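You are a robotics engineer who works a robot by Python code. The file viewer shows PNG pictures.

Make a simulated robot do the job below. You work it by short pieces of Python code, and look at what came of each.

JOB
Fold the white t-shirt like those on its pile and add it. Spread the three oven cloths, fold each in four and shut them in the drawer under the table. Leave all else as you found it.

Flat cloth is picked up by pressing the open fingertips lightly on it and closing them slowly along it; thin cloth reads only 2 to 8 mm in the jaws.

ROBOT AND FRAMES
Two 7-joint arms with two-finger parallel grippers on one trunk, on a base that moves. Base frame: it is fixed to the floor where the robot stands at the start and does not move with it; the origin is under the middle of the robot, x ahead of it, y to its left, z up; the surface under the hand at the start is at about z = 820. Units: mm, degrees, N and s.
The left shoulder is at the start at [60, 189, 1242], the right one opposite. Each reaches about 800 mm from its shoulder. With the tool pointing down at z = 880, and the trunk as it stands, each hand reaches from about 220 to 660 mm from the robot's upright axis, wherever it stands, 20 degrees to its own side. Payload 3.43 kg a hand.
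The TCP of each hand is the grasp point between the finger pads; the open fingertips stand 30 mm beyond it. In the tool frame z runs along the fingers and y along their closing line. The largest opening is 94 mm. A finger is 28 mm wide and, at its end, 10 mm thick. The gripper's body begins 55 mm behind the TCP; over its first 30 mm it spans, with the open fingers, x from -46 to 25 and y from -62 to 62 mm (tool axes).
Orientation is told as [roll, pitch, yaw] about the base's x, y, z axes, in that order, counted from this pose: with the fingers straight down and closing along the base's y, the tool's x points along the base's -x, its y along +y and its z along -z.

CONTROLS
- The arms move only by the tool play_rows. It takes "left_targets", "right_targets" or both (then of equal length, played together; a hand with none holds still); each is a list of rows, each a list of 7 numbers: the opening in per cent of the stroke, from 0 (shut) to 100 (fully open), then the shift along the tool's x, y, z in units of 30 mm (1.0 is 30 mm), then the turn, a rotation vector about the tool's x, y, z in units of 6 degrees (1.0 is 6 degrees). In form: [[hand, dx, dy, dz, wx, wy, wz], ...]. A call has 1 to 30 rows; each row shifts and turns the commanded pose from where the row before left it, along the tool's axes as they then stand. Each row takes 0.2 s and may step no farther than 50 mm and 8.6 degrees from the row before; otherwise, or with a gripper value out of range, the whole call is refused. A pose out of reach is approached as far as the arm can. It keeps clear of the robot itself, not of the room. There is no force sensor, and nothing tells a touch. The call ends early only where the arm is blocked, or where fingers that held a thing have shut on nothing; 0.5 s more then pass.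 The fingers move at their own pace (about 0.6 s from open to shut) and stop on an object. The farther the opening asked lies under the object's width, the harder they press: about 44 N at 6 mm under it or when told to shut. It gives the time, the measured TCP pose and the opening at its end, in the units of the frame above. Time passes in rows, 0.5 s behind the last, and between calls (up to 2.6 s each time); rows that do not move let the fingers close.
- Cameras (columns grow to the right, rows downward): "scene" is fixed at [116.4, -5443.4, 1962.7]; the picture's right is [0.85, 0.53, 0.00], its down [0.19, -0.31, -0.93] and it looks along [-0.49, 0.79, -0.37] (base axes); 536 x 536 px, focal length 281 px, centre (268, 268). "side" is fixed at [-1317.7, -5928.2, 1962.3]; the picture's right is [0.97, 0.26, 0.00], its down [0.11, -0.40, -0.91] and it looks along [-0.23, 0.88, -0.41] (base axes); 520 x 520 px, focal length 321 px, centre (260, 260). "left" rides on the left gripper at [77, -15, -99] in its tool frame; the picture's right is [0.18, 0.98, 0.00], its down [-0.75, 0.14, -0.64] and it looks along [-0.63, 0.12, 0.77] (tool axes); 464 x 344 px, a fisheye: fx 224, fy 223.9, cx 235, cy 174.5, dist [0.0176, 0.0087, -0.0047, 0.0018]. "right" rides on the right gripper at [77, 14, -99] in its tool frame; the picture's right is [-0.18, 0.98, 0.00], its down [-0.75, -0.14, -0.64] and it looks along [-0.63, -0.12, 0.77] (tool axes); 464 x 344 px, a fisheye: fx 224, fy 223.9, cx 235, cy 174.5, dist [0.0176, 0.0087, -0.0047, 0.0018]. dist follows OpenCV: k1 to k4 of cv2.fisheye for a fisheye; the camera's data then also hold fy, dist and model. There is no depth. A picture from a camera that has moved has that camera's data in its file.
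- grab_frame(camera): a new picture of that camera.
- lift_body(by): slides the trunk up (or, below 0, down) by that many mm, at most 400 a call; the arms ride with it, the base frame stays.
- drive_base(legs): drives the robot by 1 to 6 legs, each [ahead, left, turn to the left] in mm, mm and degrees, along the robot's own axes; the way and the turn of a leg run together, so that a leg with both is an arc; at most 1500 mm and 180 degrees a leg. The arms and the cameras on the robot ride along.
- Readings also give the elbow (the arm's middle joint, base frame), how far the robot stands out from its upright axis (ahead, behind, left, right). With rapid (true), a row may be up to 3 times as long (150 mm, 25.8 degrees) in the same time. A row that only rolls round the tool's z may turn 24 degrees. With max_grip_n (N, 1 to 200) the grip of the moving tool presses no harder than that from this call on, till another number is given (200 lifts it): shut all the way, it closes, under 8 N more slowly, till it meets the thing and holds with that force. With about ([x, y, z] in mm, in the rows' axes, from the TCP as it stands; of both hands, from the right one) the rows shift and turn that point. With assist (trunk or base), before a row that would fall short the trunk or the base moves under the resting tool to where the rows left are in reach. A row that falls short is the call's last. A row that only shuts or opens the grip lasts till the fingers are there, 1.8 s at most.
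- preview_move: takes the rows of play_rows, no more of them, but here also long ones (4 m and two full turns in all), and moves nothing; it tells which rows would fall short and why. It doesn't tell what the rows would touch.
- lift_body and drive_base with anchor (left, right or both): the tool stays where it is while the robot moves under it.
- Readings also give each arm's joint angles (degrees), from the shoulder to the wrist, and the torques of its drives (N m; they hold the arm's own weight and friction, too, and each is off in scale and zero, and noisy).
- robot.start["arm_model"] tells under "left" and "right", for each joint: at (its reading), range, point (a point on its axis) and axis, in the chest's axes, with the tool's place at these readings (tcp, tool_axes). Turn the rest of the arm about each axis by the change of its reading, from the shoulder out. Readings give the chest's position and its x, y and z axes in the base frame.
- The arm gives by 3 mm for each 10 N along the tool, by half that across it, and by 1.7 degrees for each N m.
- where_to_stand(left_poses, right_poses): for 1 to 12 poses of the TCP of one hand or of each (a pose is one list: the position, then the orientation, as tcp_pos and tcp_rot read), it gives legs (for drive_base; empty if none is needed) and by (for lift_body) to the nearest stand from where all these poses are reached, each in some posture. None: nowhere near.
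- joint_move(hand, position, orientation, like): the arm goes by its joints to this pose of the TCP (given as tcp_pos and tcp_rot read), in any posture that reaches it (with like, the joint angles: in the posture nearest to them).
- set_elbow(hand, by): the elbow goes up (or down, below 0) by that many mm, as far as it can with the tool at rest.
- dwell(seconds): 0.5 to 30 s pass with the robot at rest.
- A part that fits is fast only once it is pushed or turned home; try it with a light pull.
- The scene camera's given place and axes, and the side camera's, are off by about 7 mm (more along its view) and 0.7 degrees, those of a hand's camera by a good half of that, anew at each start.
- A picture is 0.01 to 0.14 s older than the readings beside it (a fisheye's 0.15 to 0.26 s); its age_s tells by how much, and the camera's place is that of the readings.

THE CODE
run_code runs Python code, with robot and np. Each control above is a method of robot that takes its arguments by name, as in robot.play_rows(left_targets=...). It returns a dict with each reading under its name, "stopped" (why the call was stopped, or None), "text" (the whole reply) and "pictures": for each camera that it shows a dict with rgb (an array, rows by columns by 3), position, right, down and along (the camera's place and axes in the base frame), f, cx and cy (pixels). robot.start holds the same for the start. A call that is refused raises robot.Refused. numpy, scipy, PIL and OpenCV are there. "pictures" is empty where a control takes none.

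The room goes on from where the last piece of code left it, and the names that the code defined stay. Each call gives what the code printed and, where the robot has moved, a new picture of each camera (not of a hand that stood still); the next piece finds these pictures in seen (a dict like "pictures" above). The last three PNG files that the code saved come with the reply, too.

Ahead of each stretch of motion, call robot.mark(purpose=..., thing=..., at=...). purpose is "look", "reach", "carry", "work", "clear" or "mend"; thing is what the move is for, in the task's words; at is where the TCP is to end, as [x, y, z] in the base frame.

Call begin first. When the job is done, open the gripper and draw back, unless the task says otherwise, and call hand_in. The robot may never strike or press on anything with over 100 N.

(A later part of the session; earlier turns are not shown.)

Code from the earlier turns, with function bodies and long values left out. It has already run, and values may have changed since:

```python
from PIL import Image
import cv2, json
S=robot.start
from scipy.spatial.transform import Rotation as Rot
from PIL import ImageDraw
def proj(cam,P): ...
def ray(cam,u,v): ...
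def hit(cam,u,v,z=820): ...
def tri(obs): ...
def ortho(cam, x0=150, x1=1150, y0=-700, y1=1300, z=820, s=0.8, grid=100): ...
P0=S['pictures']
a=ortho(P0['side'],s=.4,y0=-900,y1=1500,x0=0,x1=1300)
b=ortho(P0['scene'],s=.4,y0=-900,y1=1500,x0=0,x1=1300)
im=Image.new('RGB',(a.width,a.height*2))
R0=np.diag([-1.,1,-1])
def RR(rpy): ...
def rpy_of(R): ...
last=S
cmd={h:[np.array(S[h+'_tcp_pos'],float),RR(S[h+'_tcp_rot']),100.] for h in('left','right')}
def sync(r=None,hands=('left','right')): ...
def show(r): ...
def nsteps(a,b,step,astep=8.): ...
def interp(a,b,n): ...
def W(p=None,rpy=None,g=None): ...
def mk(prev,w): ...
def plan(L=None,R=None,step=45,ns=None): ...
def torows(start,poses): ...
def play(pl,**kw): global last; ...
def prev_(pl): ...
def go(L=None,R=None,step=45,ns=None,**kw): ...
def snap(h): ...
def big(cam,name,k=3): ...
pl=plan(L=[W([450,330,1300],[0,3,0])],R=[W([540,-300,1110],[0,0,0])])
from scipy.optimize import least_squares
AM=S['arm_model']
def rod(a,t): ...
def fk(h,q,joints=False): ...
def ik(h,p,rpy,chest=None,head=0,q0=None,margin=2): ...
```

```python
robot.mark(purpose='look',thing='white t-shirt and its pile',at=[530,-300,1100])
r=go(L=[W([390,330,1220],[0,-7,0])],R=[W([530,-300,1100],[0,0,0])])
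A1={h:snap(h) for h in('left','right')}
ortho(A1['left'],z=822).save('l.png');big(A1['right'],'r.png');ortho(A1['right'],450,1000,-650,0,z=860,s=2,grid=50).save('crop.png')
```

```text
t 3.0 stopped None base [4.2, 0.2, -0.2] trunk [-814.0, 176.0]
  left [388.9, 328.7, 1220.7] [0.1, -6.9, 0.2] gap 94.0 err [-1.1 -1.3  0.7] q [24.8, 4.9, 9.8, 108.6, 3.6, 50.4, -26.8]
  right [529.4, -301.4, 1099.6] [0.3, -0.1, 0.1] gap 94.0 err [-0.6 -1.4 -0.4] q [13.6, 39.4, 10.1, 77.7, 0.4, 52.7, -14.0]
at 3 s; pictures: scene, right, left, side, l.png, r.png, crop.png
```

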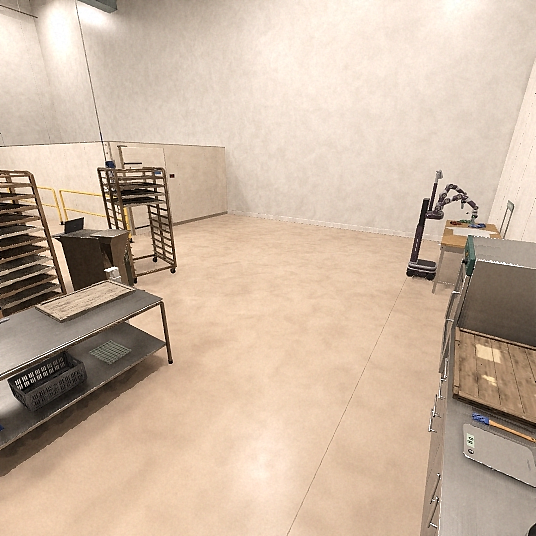

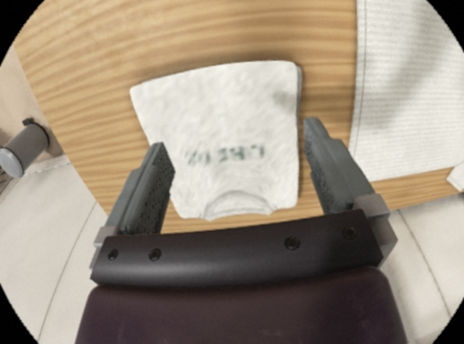

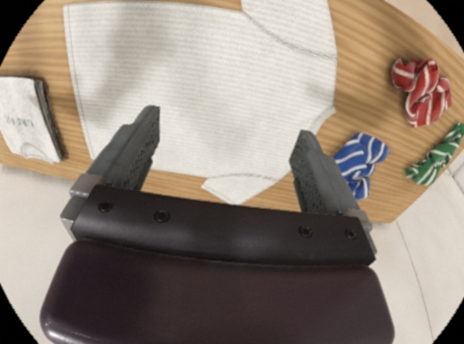

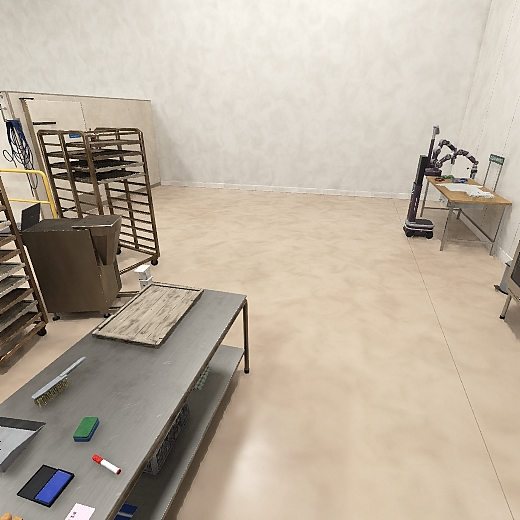

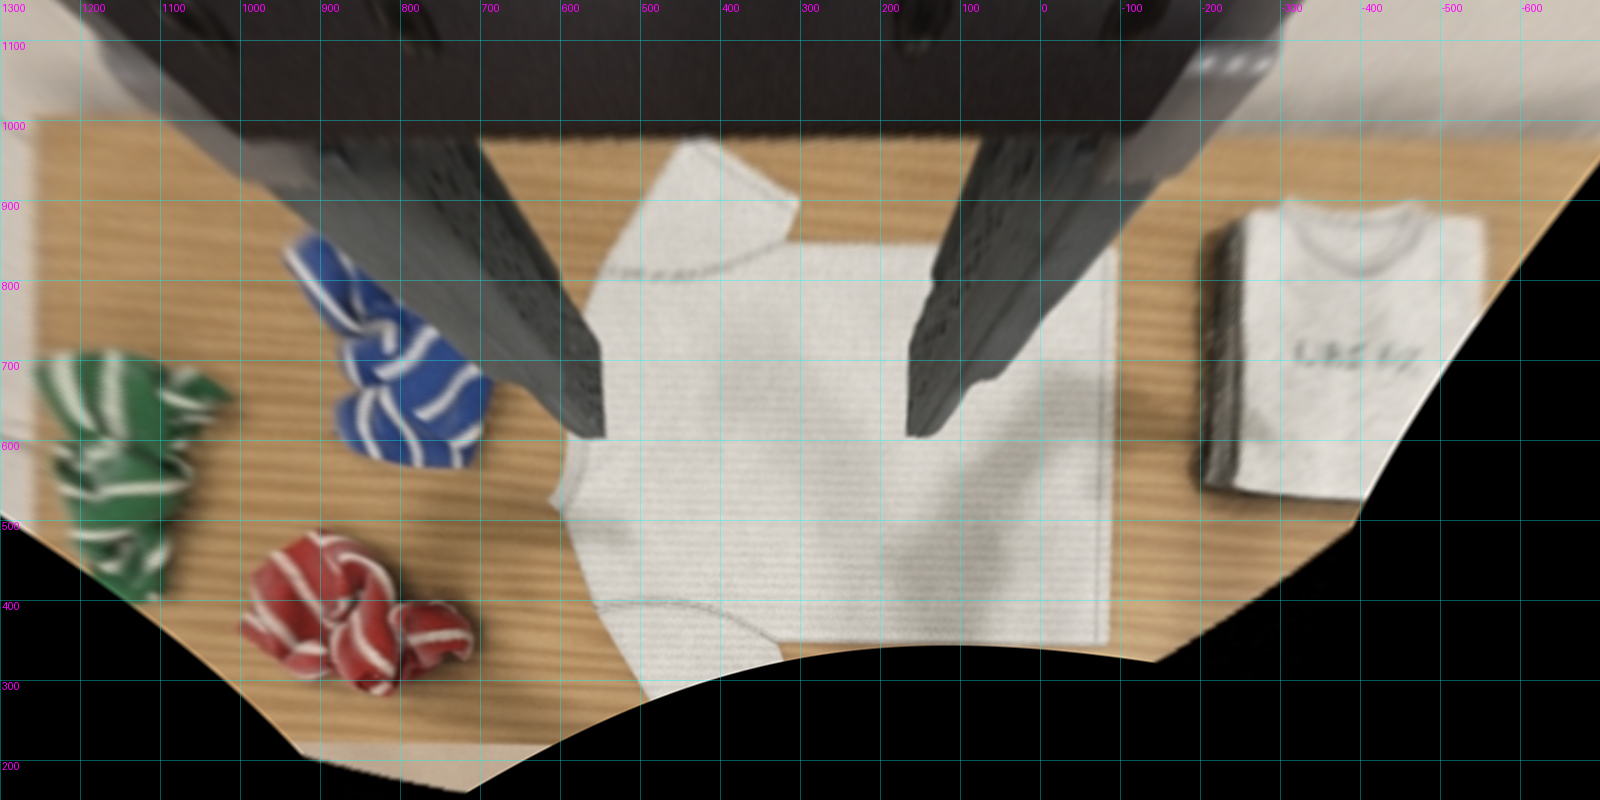

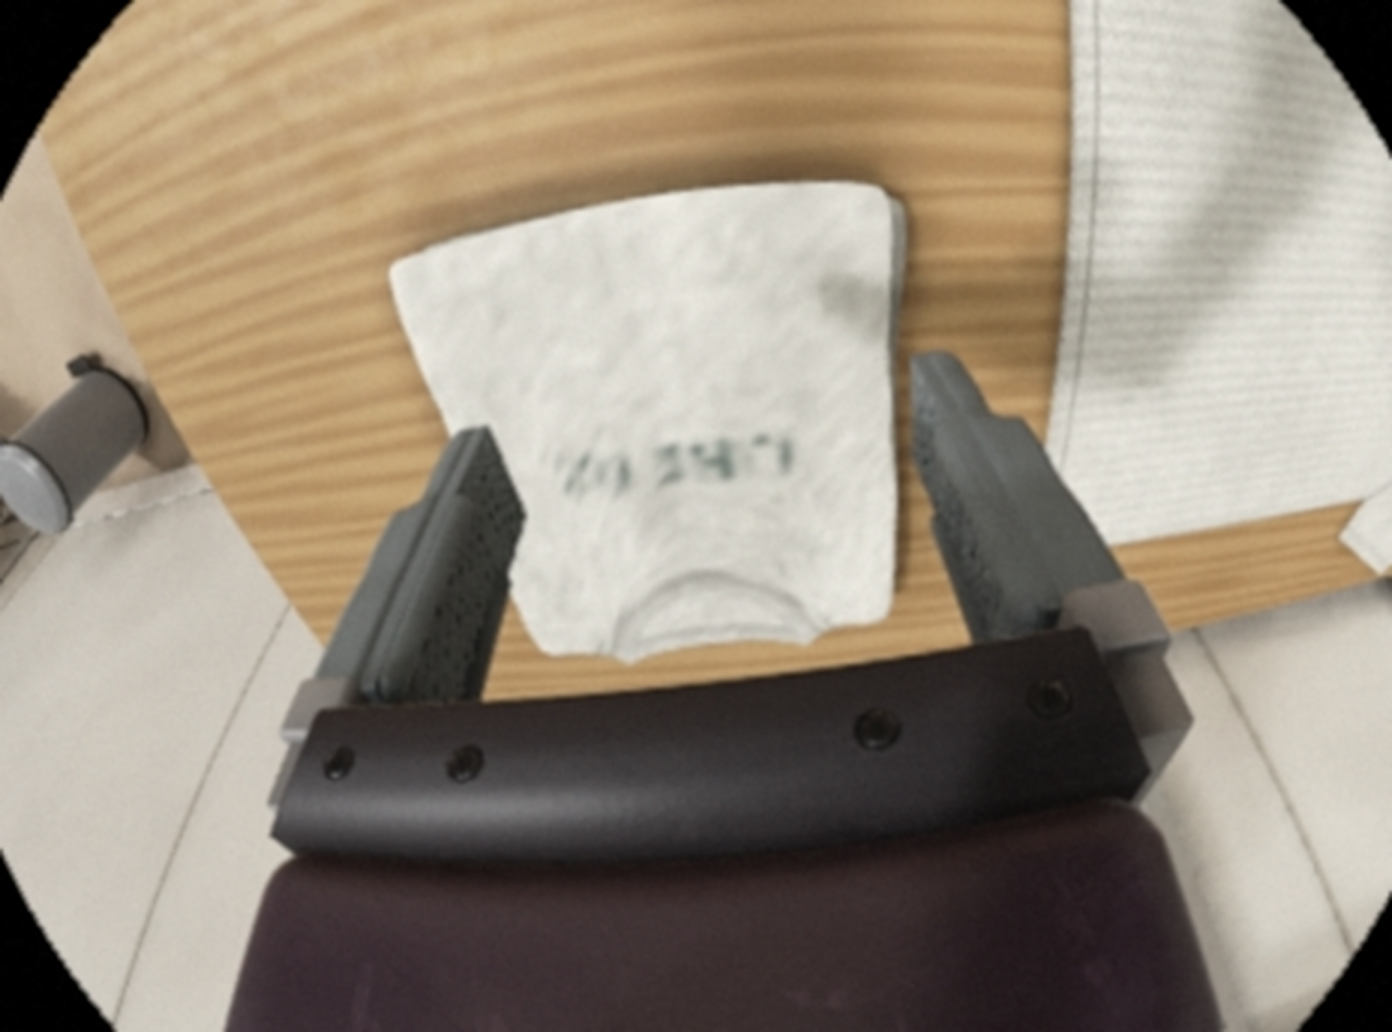

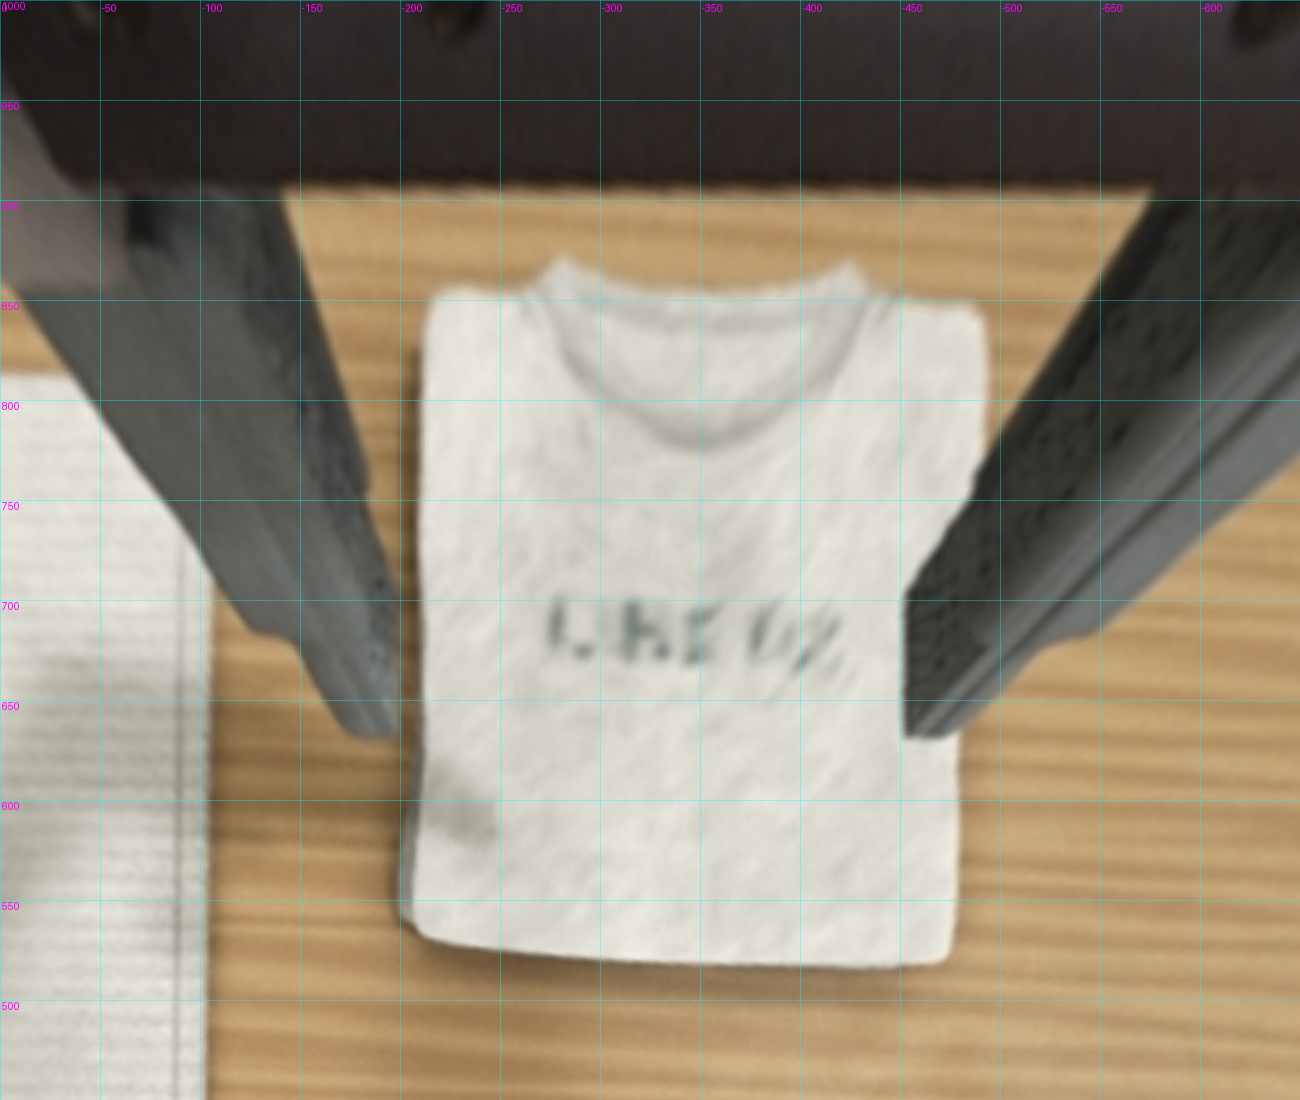

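```python
def camtool(h,r,cam):
    R=RR(r[h+'_tcp_rot']);p=np.array(r[h+'_tcp_pos'])
    return R.T@(cam['position']-p),R.T@np.c_[cam['right'],cam['down'],cam['along']]
ims=[]
for h in('left','right'):
    print(camtool(h,last,A1[h]))
    R=RR(last[h+'_tcp_rot']);p=np.array(last[h+'_tcp_pos'])
    im=Image.fromarray(A1[h]['rgb'][80:240,100:380]).resize((1400,800),Image.LANCZOS);d=ImageDraw.Draw(im)
    for sy in(-1,1):
        for (x,y,z) in[(14,47,30),(-14,47,30),(14,57,30),(14,47,0),(-14,47,0)]:
            u,v=proj(A1[h],p+R@np.array([x,sy*y,z]));u=(u-100)*5;v=(v-80)*5
            d.ellipse([u-3,v-3,u+3,v+3],fill='red')
    ims.append(im)
im=Image.new('RGB',(1400,1600));im.paste(ims[0],(0,0));im.paste(ims[1],(0,800));im.save('crop.png')
big(A1['left'],'l.png')
ims=[]
for c,box in(('scene',(390,160,536,310)),('side',(385,115,520,265))):
    cam=P0[c];im=Image.fromarray(cam['rgb']).crop(box).resize(((box[2]-box[0])*6,900),Image.LANCZOS);d=ImageDraw.Draw(im)
    for z in(100,820,1242):
      for x in(-200,-100,0,100,200):
        u,v=(proj(cam,[x,0,z])-box[:2])*6;d.ellipse([u-3,v-3,u+3,v+3],fill='red' if x else 'lime')
    for h in('left','right'):
        u,v=(proj(cam,S[h+'_tcp_pos'])-box[:2])*6;d.ellipse([u-3,v-3,u+3,v+3],fill='cyan')
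        u,v=(proj(cam,S[h+'_elbow'])-box[:2])*6;d.ellipse([u-3,v-3,u+3,v+3],fill='cyan')
    ims.append(im)
im=Image.new('RGB',(1686,900)); im.paste(ims[0],(0,0)); im.paste(ims[1],(876,0)); im.save('r.png')
```

```text
(array([ 76.80709796, -13.91949888, -99.0691539 ]), array([[ 1.84830426e-01, -7.52994013e-01, -6.31583654e-01],
       [ 9.82750022e-01,  1.41183118e-01,  1.19153897e-01],
       [-6.06538187e-04, -6.42749238e-01,  7.66132917e-01]]))
(array([ 77.60131921,  15.05620652, -99.35811946]), array([[-1.83425050e-01, -7.52972293e-01, -6.31965323e-01],
       [ 9.82994500e-01, -1.40348008e-01, -1.17917320e-01],
       [ 6.70537721e-05, -6.42930464e-01,  7.65897242e-01]]))
at 3 s; pictures: crop.png, l.png, r.png
```

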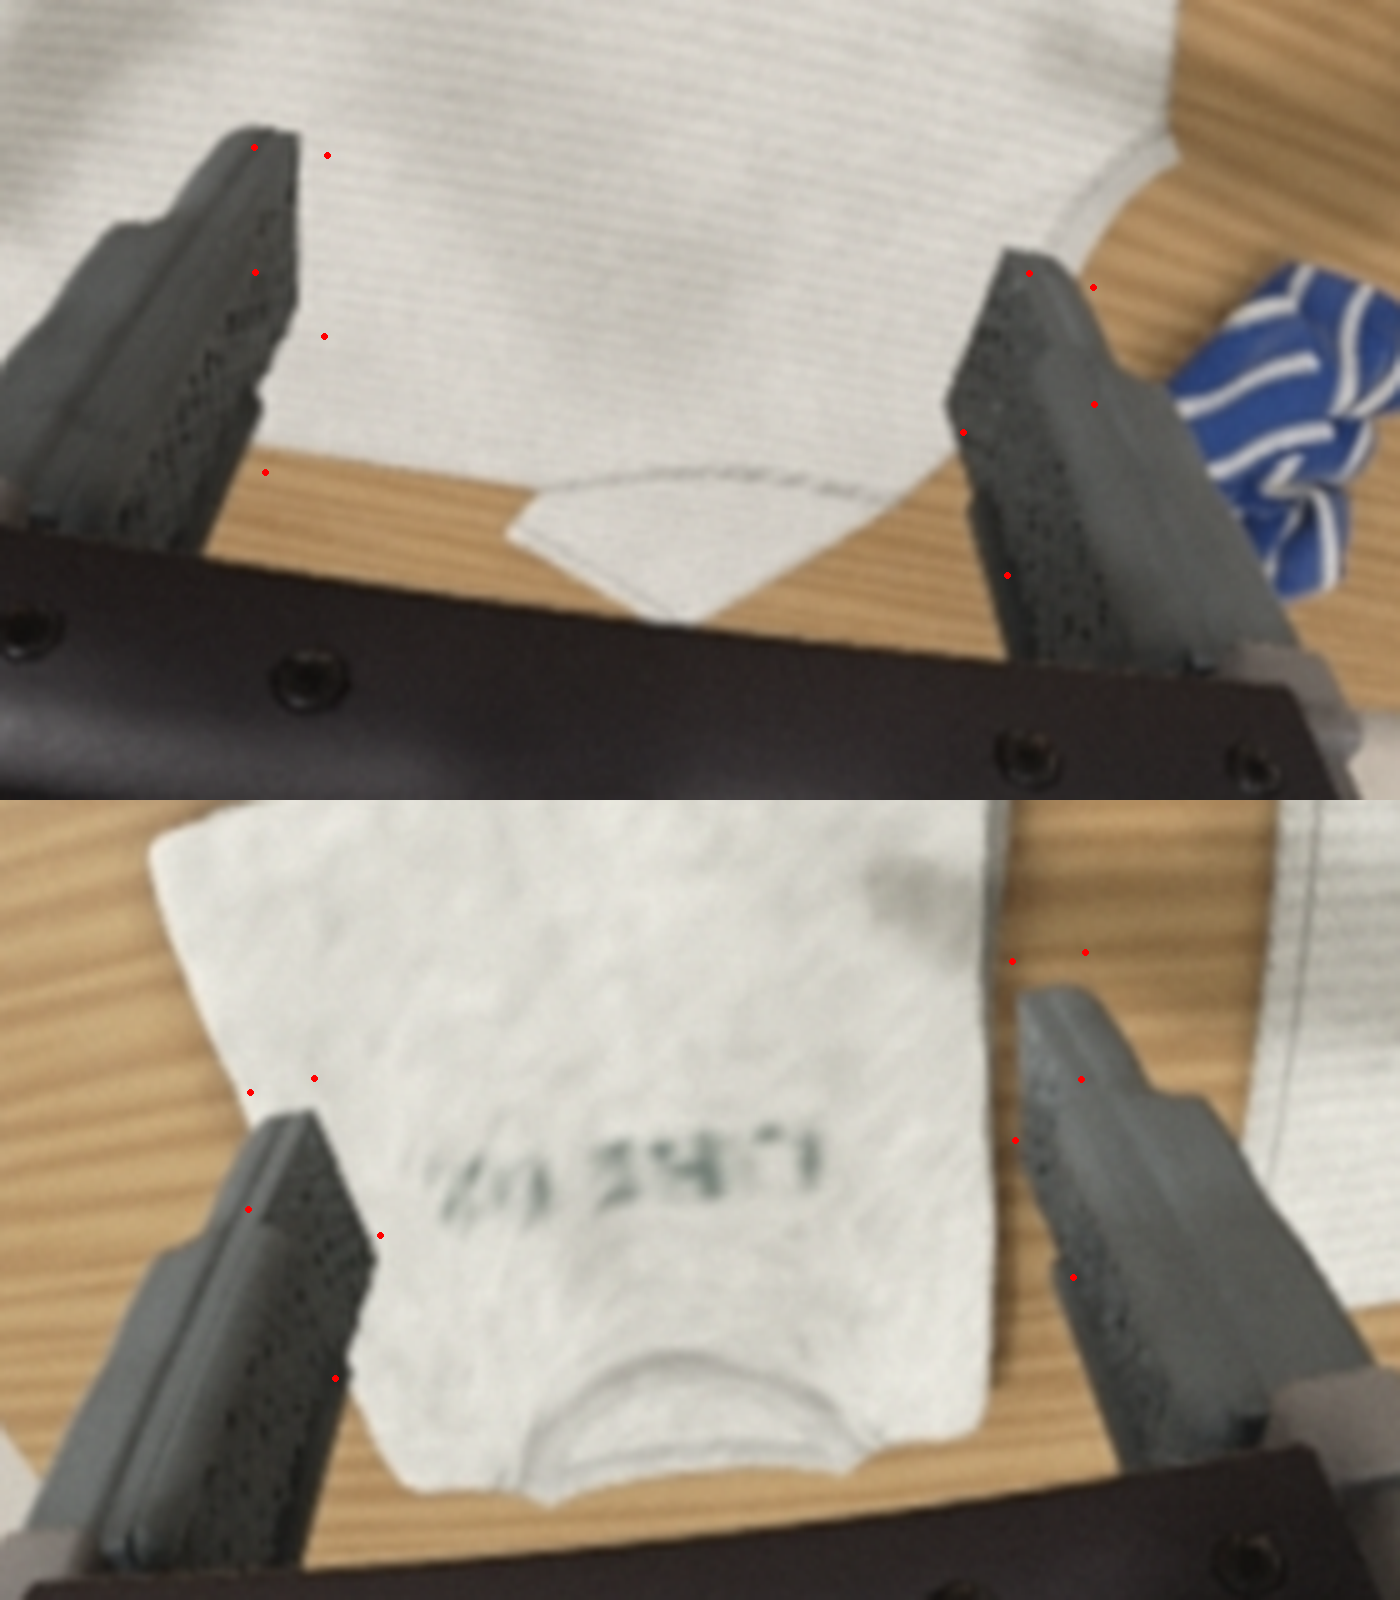

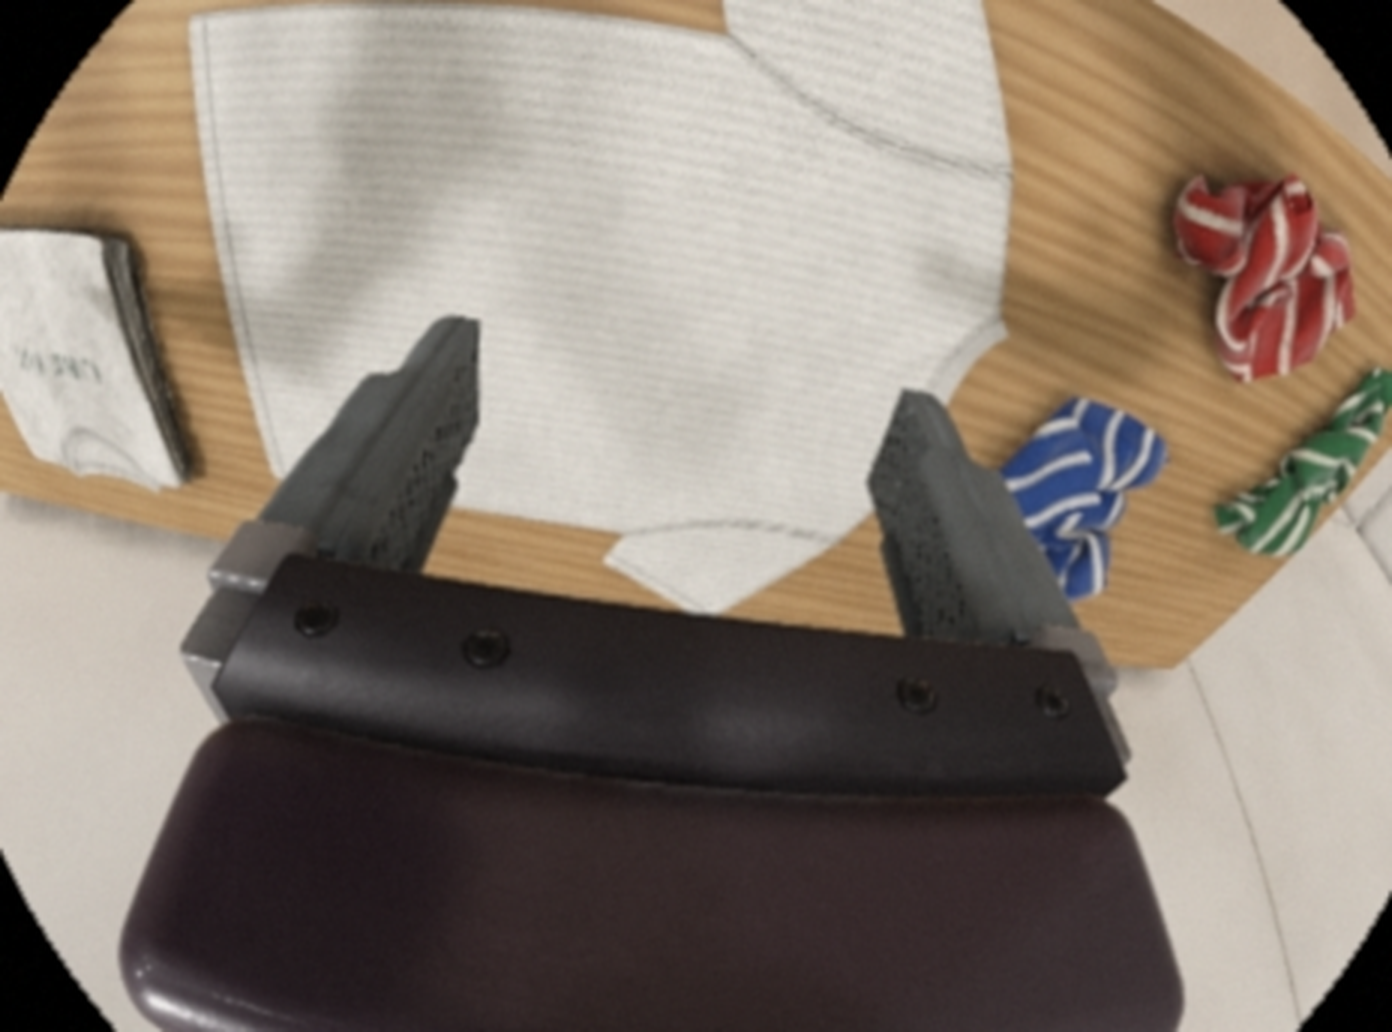

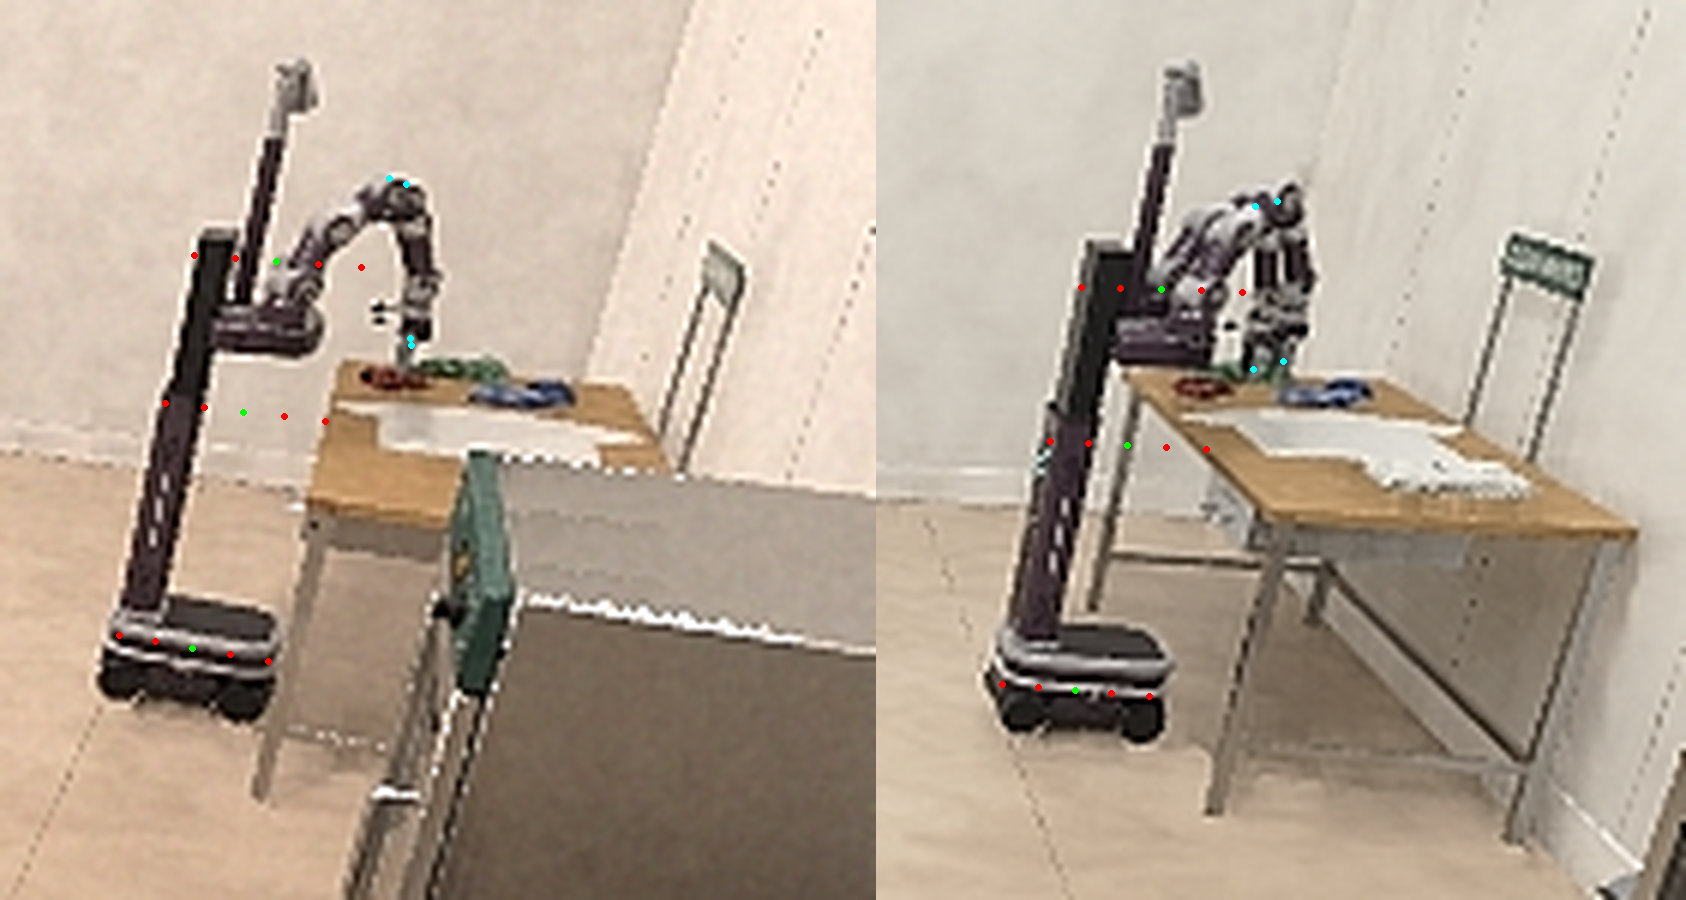

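```python
CORR={'left':np.zeros(6),'right':np.zeros(6)}
def corr(cam,c):
    M=np.c_[cam['right'],cam['down'],cam['along']];o=dict(cam)
    o['position']=cam['position']+M@c[:3];M2=M@Rot.from_rotvec(c[3:],degrees=True).as_matrix()
    o['right'],o['down'],o['along']=M2.T;return o
RAW={'L0':('left',P0['left']),'R0':('right',P0['right']),'L1':('left',A1['left']),'R1':('right',A1['right'])}
OBS={'armpit':{'L0':(585,175),'L1':(728,37),'R0':(1225,178)},'slv':{'L0':(557,47),'R0':(1212,95)},'sh':{'L0':(1065,372),'L1':(1011,173)},
'hem':{'L1':(190,18),'R0':(477,252)},'farslv':{'L1':(605,561),'R1':(1340,537)},'farpit':{'L1':(622,535),'R1':(1365,502)}}
OBS={k:{a:np.array(b)/3 for a,b in v.items()} for k,v in OBS.items()}
FT={'left':[((14,-47,30),(299,133)),((14,47,30),(1005,249)),((-14,-47,30),(298,300)),((-14,47,30),(946,403))],
    'right':[((14,-47,30),(315,310)),((14,47,30),(1019,192)),((-14,-47,30),(377,460)),((-14,47,30),(1020,355))]}
TP={h:(np.array(last[h+'_tcp_pos']),RR(last[h+'_tcp_rot'])) for h in FT}
def BA(zprior=(822,10)):
    names=list(OBS);x0=np.r_[np.zeros(12),822,0,0,np.concatenate([hit(RAW[list(OBS[n])[0]][1],*list(OBS[n].values())[0])[:2] for n in names])]
    def f(x):
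        c={'left':x[:6],'right':x[6:12]};r=[x[0:3]/3,x[3:6]/.35,x[6:9]/3,x[9:12]/.35,[(x[12]-zprior[0])/zprior[1],x[13]/1.5,x[14]/1.5]]
        for i,n in enumerate(names):
            for a,uv in OBS[n].items():
                r.append((proj(corr(RAW[a][1],c[RAW[a][0]]),np.r_[x[15+2*i:17+2*i],x[12]])-uv)/1.0)
        for h in FT:
            for p,uv in FT[h]:
                p=np.array(p,float);p[0]+=np.sign(p[0])*x[13];p[1]+=np.sign(p[1])*x[14]
                r.append((proj(corr(A1[h],c[h]),TP[h][0]+TP[h][1]@p)-(np.array(uv)/5+[100,80]))/.7)
        return np.concatenate(r)
    s=least_squares(f,x0);print('cost',s.cost,np.round(s.x[:15],2));print(np.round(s.fun[15:],1))
    for i,n in enumerate(names):print(n,np.round(s.x[15+2*i:17+2*i]))
    CORR['left']=s.x[:6];CORR['right']=s.x[6:12];return s.x[12]
ZT=BA()
def snap(h): return corr(robot.grab_frame(camera=h)['pictures'][h],CORR[h])
C={k:corr(v[1],CORR[v[0]]) for k,v in RAW.items()}
print('pile corner',tri([(C['R0'],158/3,597/3),(C['R1'],388/3,268/3)]))
print('pile corner2',tri([(C['L1'],103/3,238/3),(C['R1'],885/3,187/3)]))
print('pile corner3',tri([(C['L1'],180/3,484/3),(C['R1'],888/3,617/3)]))
ortho(C['L1'],150,1050,-650,750,z=ZT,s=1.2,grid=50).save('l.png')
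ortho(C['R0'],150,1050,-650,750,z=ZT,s=1.2,grid=50).save('r.png')
```

```text
cost 7.2922867470139385 [ 3.5800e+00  3.8100e+00  6.0000e-01 -5.0000e-02 -3.0000e-02  1.1000e-01
  2.1000e-01 -3.8500e+00  7.8000e-01 -1.3000e-01 -1.8000e-01  1.5000e-01
  8.2786e+02 -9.3000e-01  3.1000e-01]
[-0.2 -0.5  0.4  0.4 -0.1  0.4  0.3 -0.3 -0.7  0.4  0.2  0.3 -0.2 -0.4
 -0.  -0.9  0.1  0.6 -0.1  0.2  0.1 -0.1 -0.2  0.6  0.1 -0.4  0.1  0.2
 -0.  -0.1  0.2  1.  -0.2 -0.8 -0.5 -0.   0.  -0.1  0.  -1.3  0.5  0.9]
armpit [351. 334.]
slv [304. 319.]
sh [390. 557.]
hem [344. -77.]
farslv [898. 305.]
farpit [852. 320.]
pile corner (array([ 521.46773315, -480.89918072,  843.94438708]), [np.float64(0.890713541193049), np.float64(0.8907135411931701)])
pile corner2 (array([ 531.62022441, -206.75804248,  847.87691322]), [np.float64(1.6000266507949283), np.float64(1.6000266507949306)])
pile corner3 (array([ 844.5516195 , -216.92593963,  858.48623639]), [np.float64(2.93116993386817), np.float64(2.931169933867822)])
at 3 s; pictures: l.png, r.png
```

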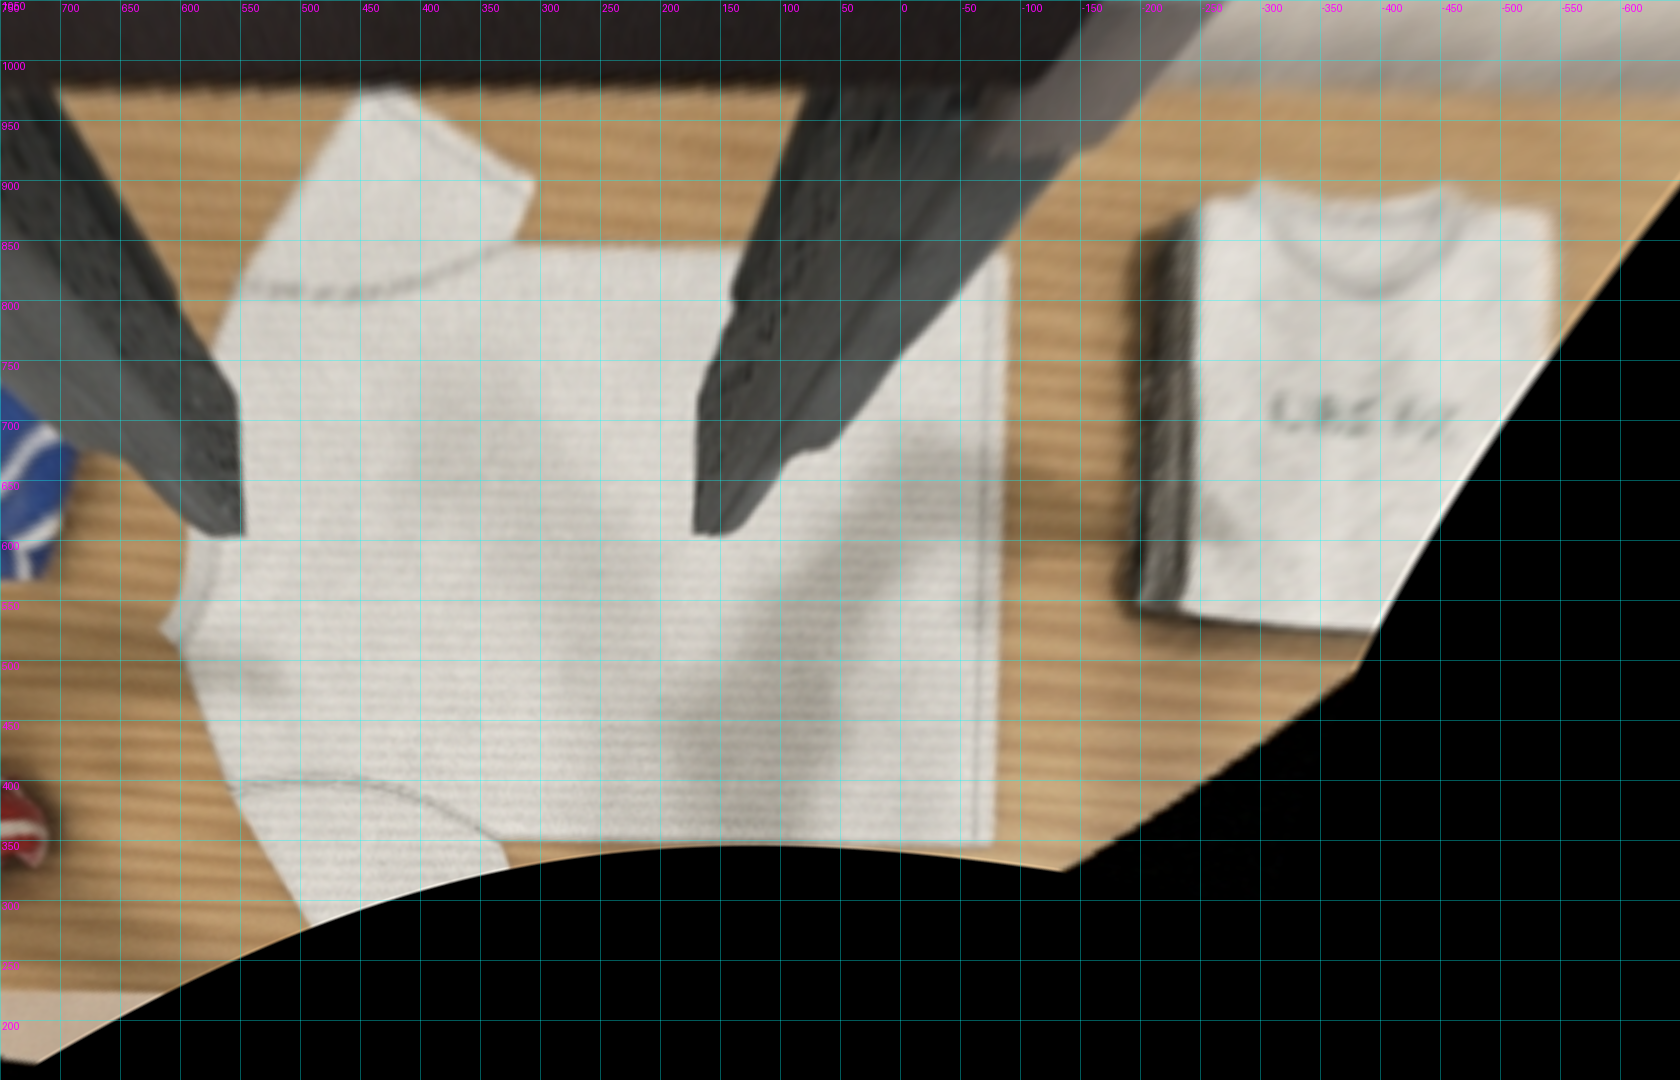

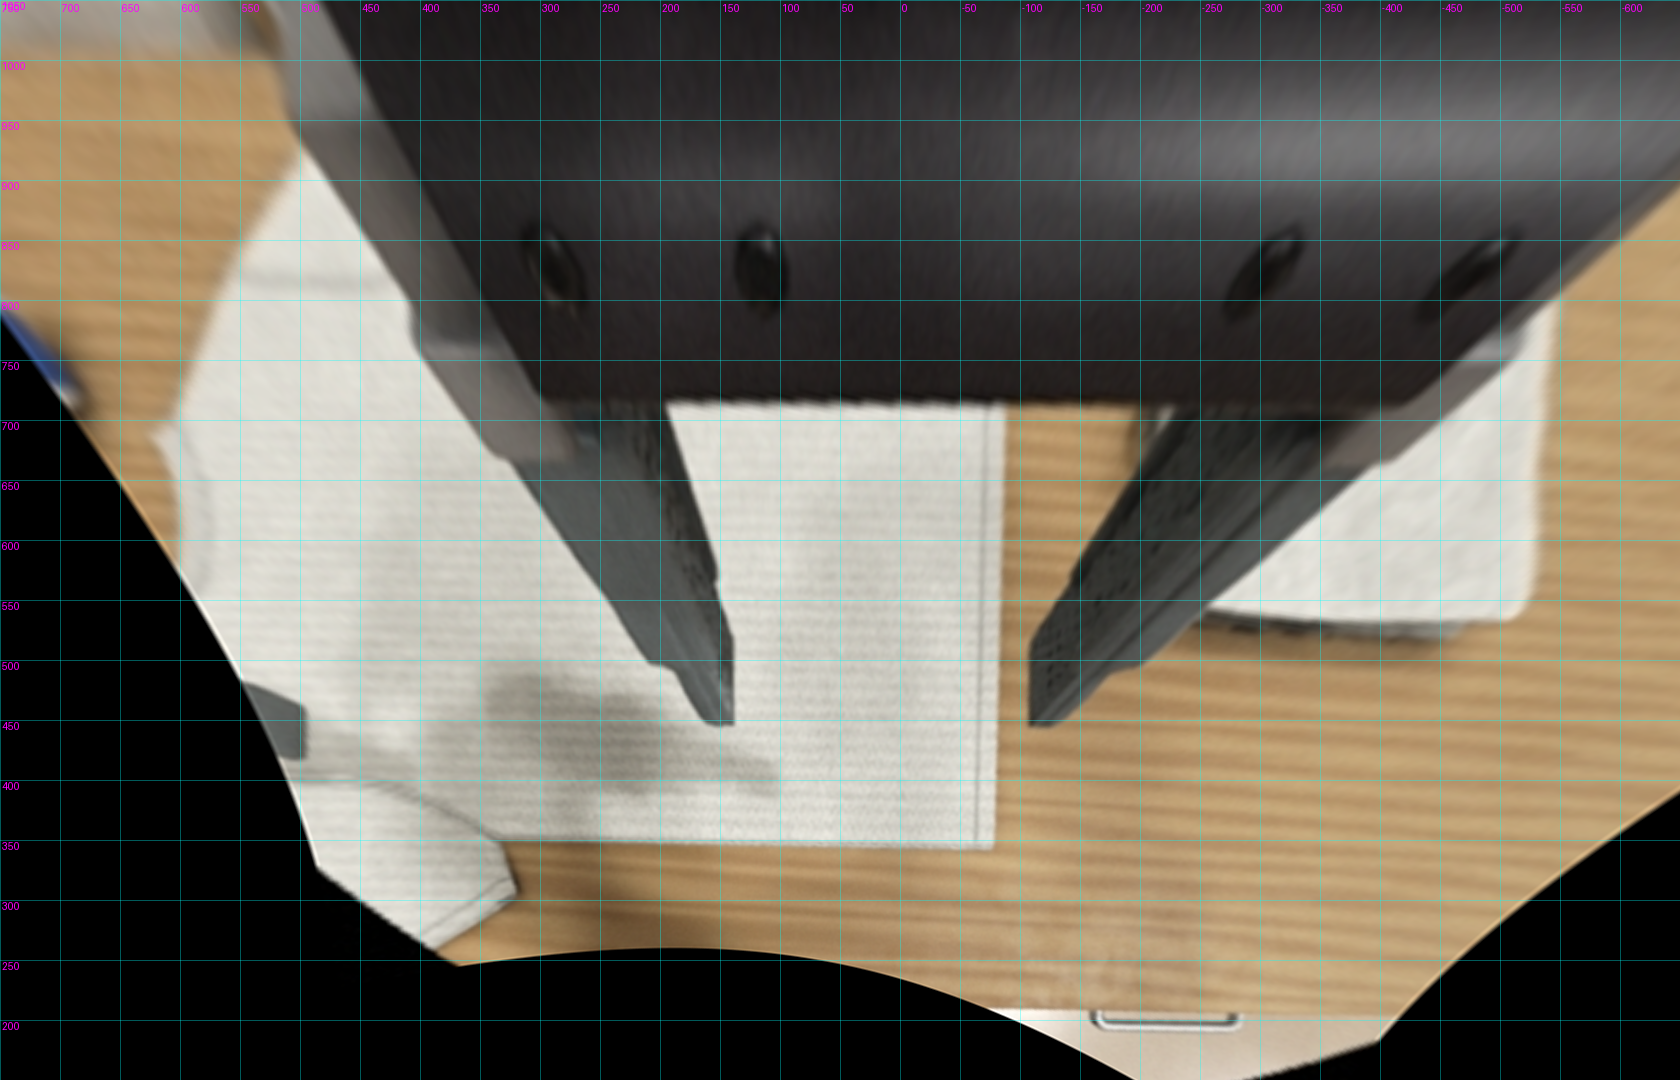

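```python
def drive(legs,**kw):
    global last
    r=robot.drive_base(legs=legs,**kw);last=r;sync(r);show(r)
    if r['stopped']: print(r['text'][:500])
    return r
def lift(by,**kw):
    global last
    r=robot.lift_body(by=by,**kw);last=r;sync(r);show(r);return r
ch=[122,62,1242]
for h,p,rp in [('left',[265,430,850],[0,0,0]),('left',[465,430,1060],[0,0,0]),('left',[670,430,860],[0,0,0]),('right',[360,-47,850],[0,0,0]),('right',[555,-50,850],[0,20,0])]:
    print(h,p,ik(h,p,rp,ch))
robot.mark(purpose='reach',thing='white t-shirt, near sleeve and hem corner',at=[265,430,910])
drive([[118,60,0]])
pl=plan(L=[W([268,430,915],[0,0,0],45)],R=[W([362,-46,915],[0,0,0],45)]);prev_(pl)
```

```text
left [265, 430, 850] (0.0, array([ 65.,  43.,  50., 109.,   0., -21., -65.]))
left [465, 430, 1060] (0.0, array([ 32.,  19.,  22., 112.,   0.,  27., -32.]))
left [670, 430, 860] (0.0, array([ 20.,  81.,   6.,  53.,   0.,  41., -20.]))
right [360, -47, 850] (0.0, array([-24.,  40.,  53., 107.,   0., -20.,  24.]))
right [555, -50, 850] (0.0, array([-10.,  70.,  15.,  71.,   5.,  44.,   6.]))
t 4.9 stopped None base [115.6, 57.2, 0.3] trunk [-814.0, 176.0]
  left [503.5, 388.5, 1221.1] [0.1, -6.9, 0.2] gap 94.0 err [0. 0. 0.] q [24.8, 4.8, 9.8, 108.7, 3.7, 50.4, -26.7]
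  right [644.3, -240.9, 1099.8] [0.2, -0.1, 0.1] gap 94.0 err [0. 0. 0.] q [13.6, 39.3, 10.1, 77.8, 0.4, 52.7, -14.0]
9 rows: every row is in reach
at 5 s; pictures: scene, right, left, side
```

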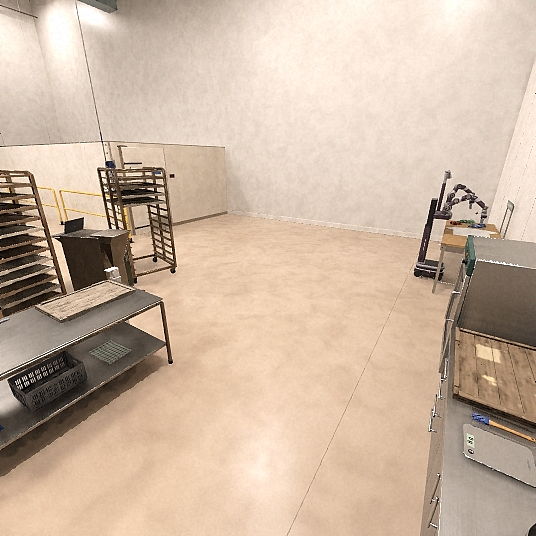

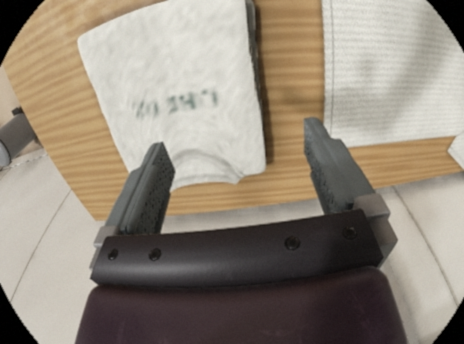

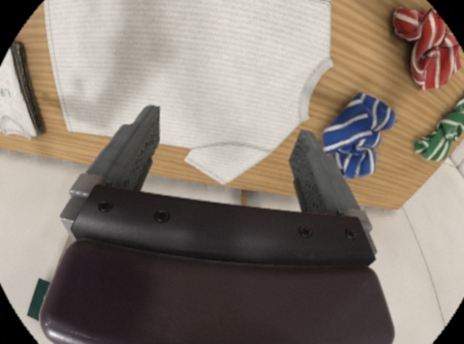

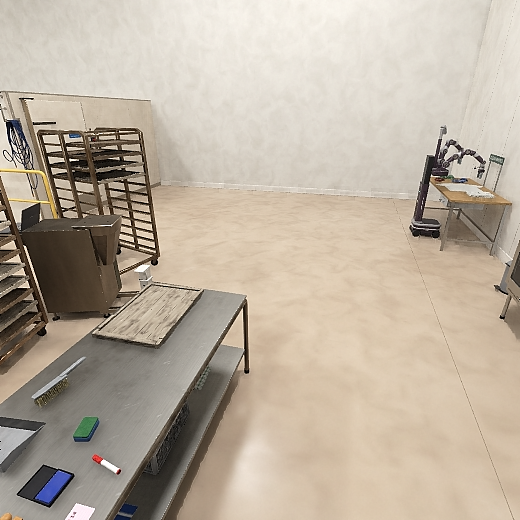

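```python
RAW['L2']=('left',robot.grab_frame(camera='left')['pictures']['left']);RAW['R2']=('right',robot.grab_frame(camera='right')['pictures']['right'])
play(pl)
def mark_tips(im,h,x1,y1,s,r=None):
    r=r or last;R=RR(r[h+'_tcp_rot']);p=np.array(r[h+'_tcp_pos']);g=r[h+'_finger_gap']/2;d=ImageDraw.Draw(im)
    for sy in(-1,1):
        q=[p+R@np.array(v) for v in[(14,sy*g,30),(14,sy*(g+10),30),(-14,sy*(g+10),30),(-14,sy*g,30),(14,sy*g,30)]]
        d.line([((y1-a[1])*s,(x1-a[0])*s) for a in q],fill='red',width=2)
def local(h,half=130,z=None,s=3,cam=None,c=None,grid=20):
    cam=cam or snap(h);p=last[h+'_tcp_pos'] if c is None else c
    x0,x1,y0,y1=int(p[0]-half),int(p[0]+half),int(p[1]-half),int(p[1]+half)
    im=ortho(cam,x0,x1,y0,y1,z=z or ZT,s=s,grid=grid);mark_tips(im,h,x1,y1,s);return im
def pair(a,b,name):
    im=Image.new('RGB',(a.width+b.width,max(a.height,b.height)));im.paste(a,(0,0));im.paste(b,(a.width,0));im.save(name)
RAW['L3']=('left',robot.grab_frame(camera='left')['pictures']['left']);RAW['R3']=('right',robot.grab_frame(camera='right')['pictures']['right'])
pair(local('left'),local('right'),'crop.png')
for h in('left','right'):print(last[h+'_joint torques'])
```

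```text
t 7.8 stopped None base [115.4, 57.2, 0.3] trunk [-814.0, 176.0]
  left [268.8, 431.3, 914.8] [0.1, 0.0, 0.1] gap 42.0 err [ 0.8  1.3 -0.2] q [62.8, 2.2, 77.7, 100.1, 15.6, 0.0, -78.3]
  right [361.3, -46.2, 915.0] [0.1, 0.0, -0.1] gap 42.0 err [-0.7 -0.2  0. ] q [-23.7, 24.2, 50.4, 117.9, -0.5, -12.5, 24.2]
[0.4, -7.82, -6.87, -0.42, -0.01, -0.03, 0.04]
[0.29, -7.99, -5.2, -0.09, -0.04, 0.08, 0.02]
at 8 s; pictures: scene, right, left, side, crop.png
```

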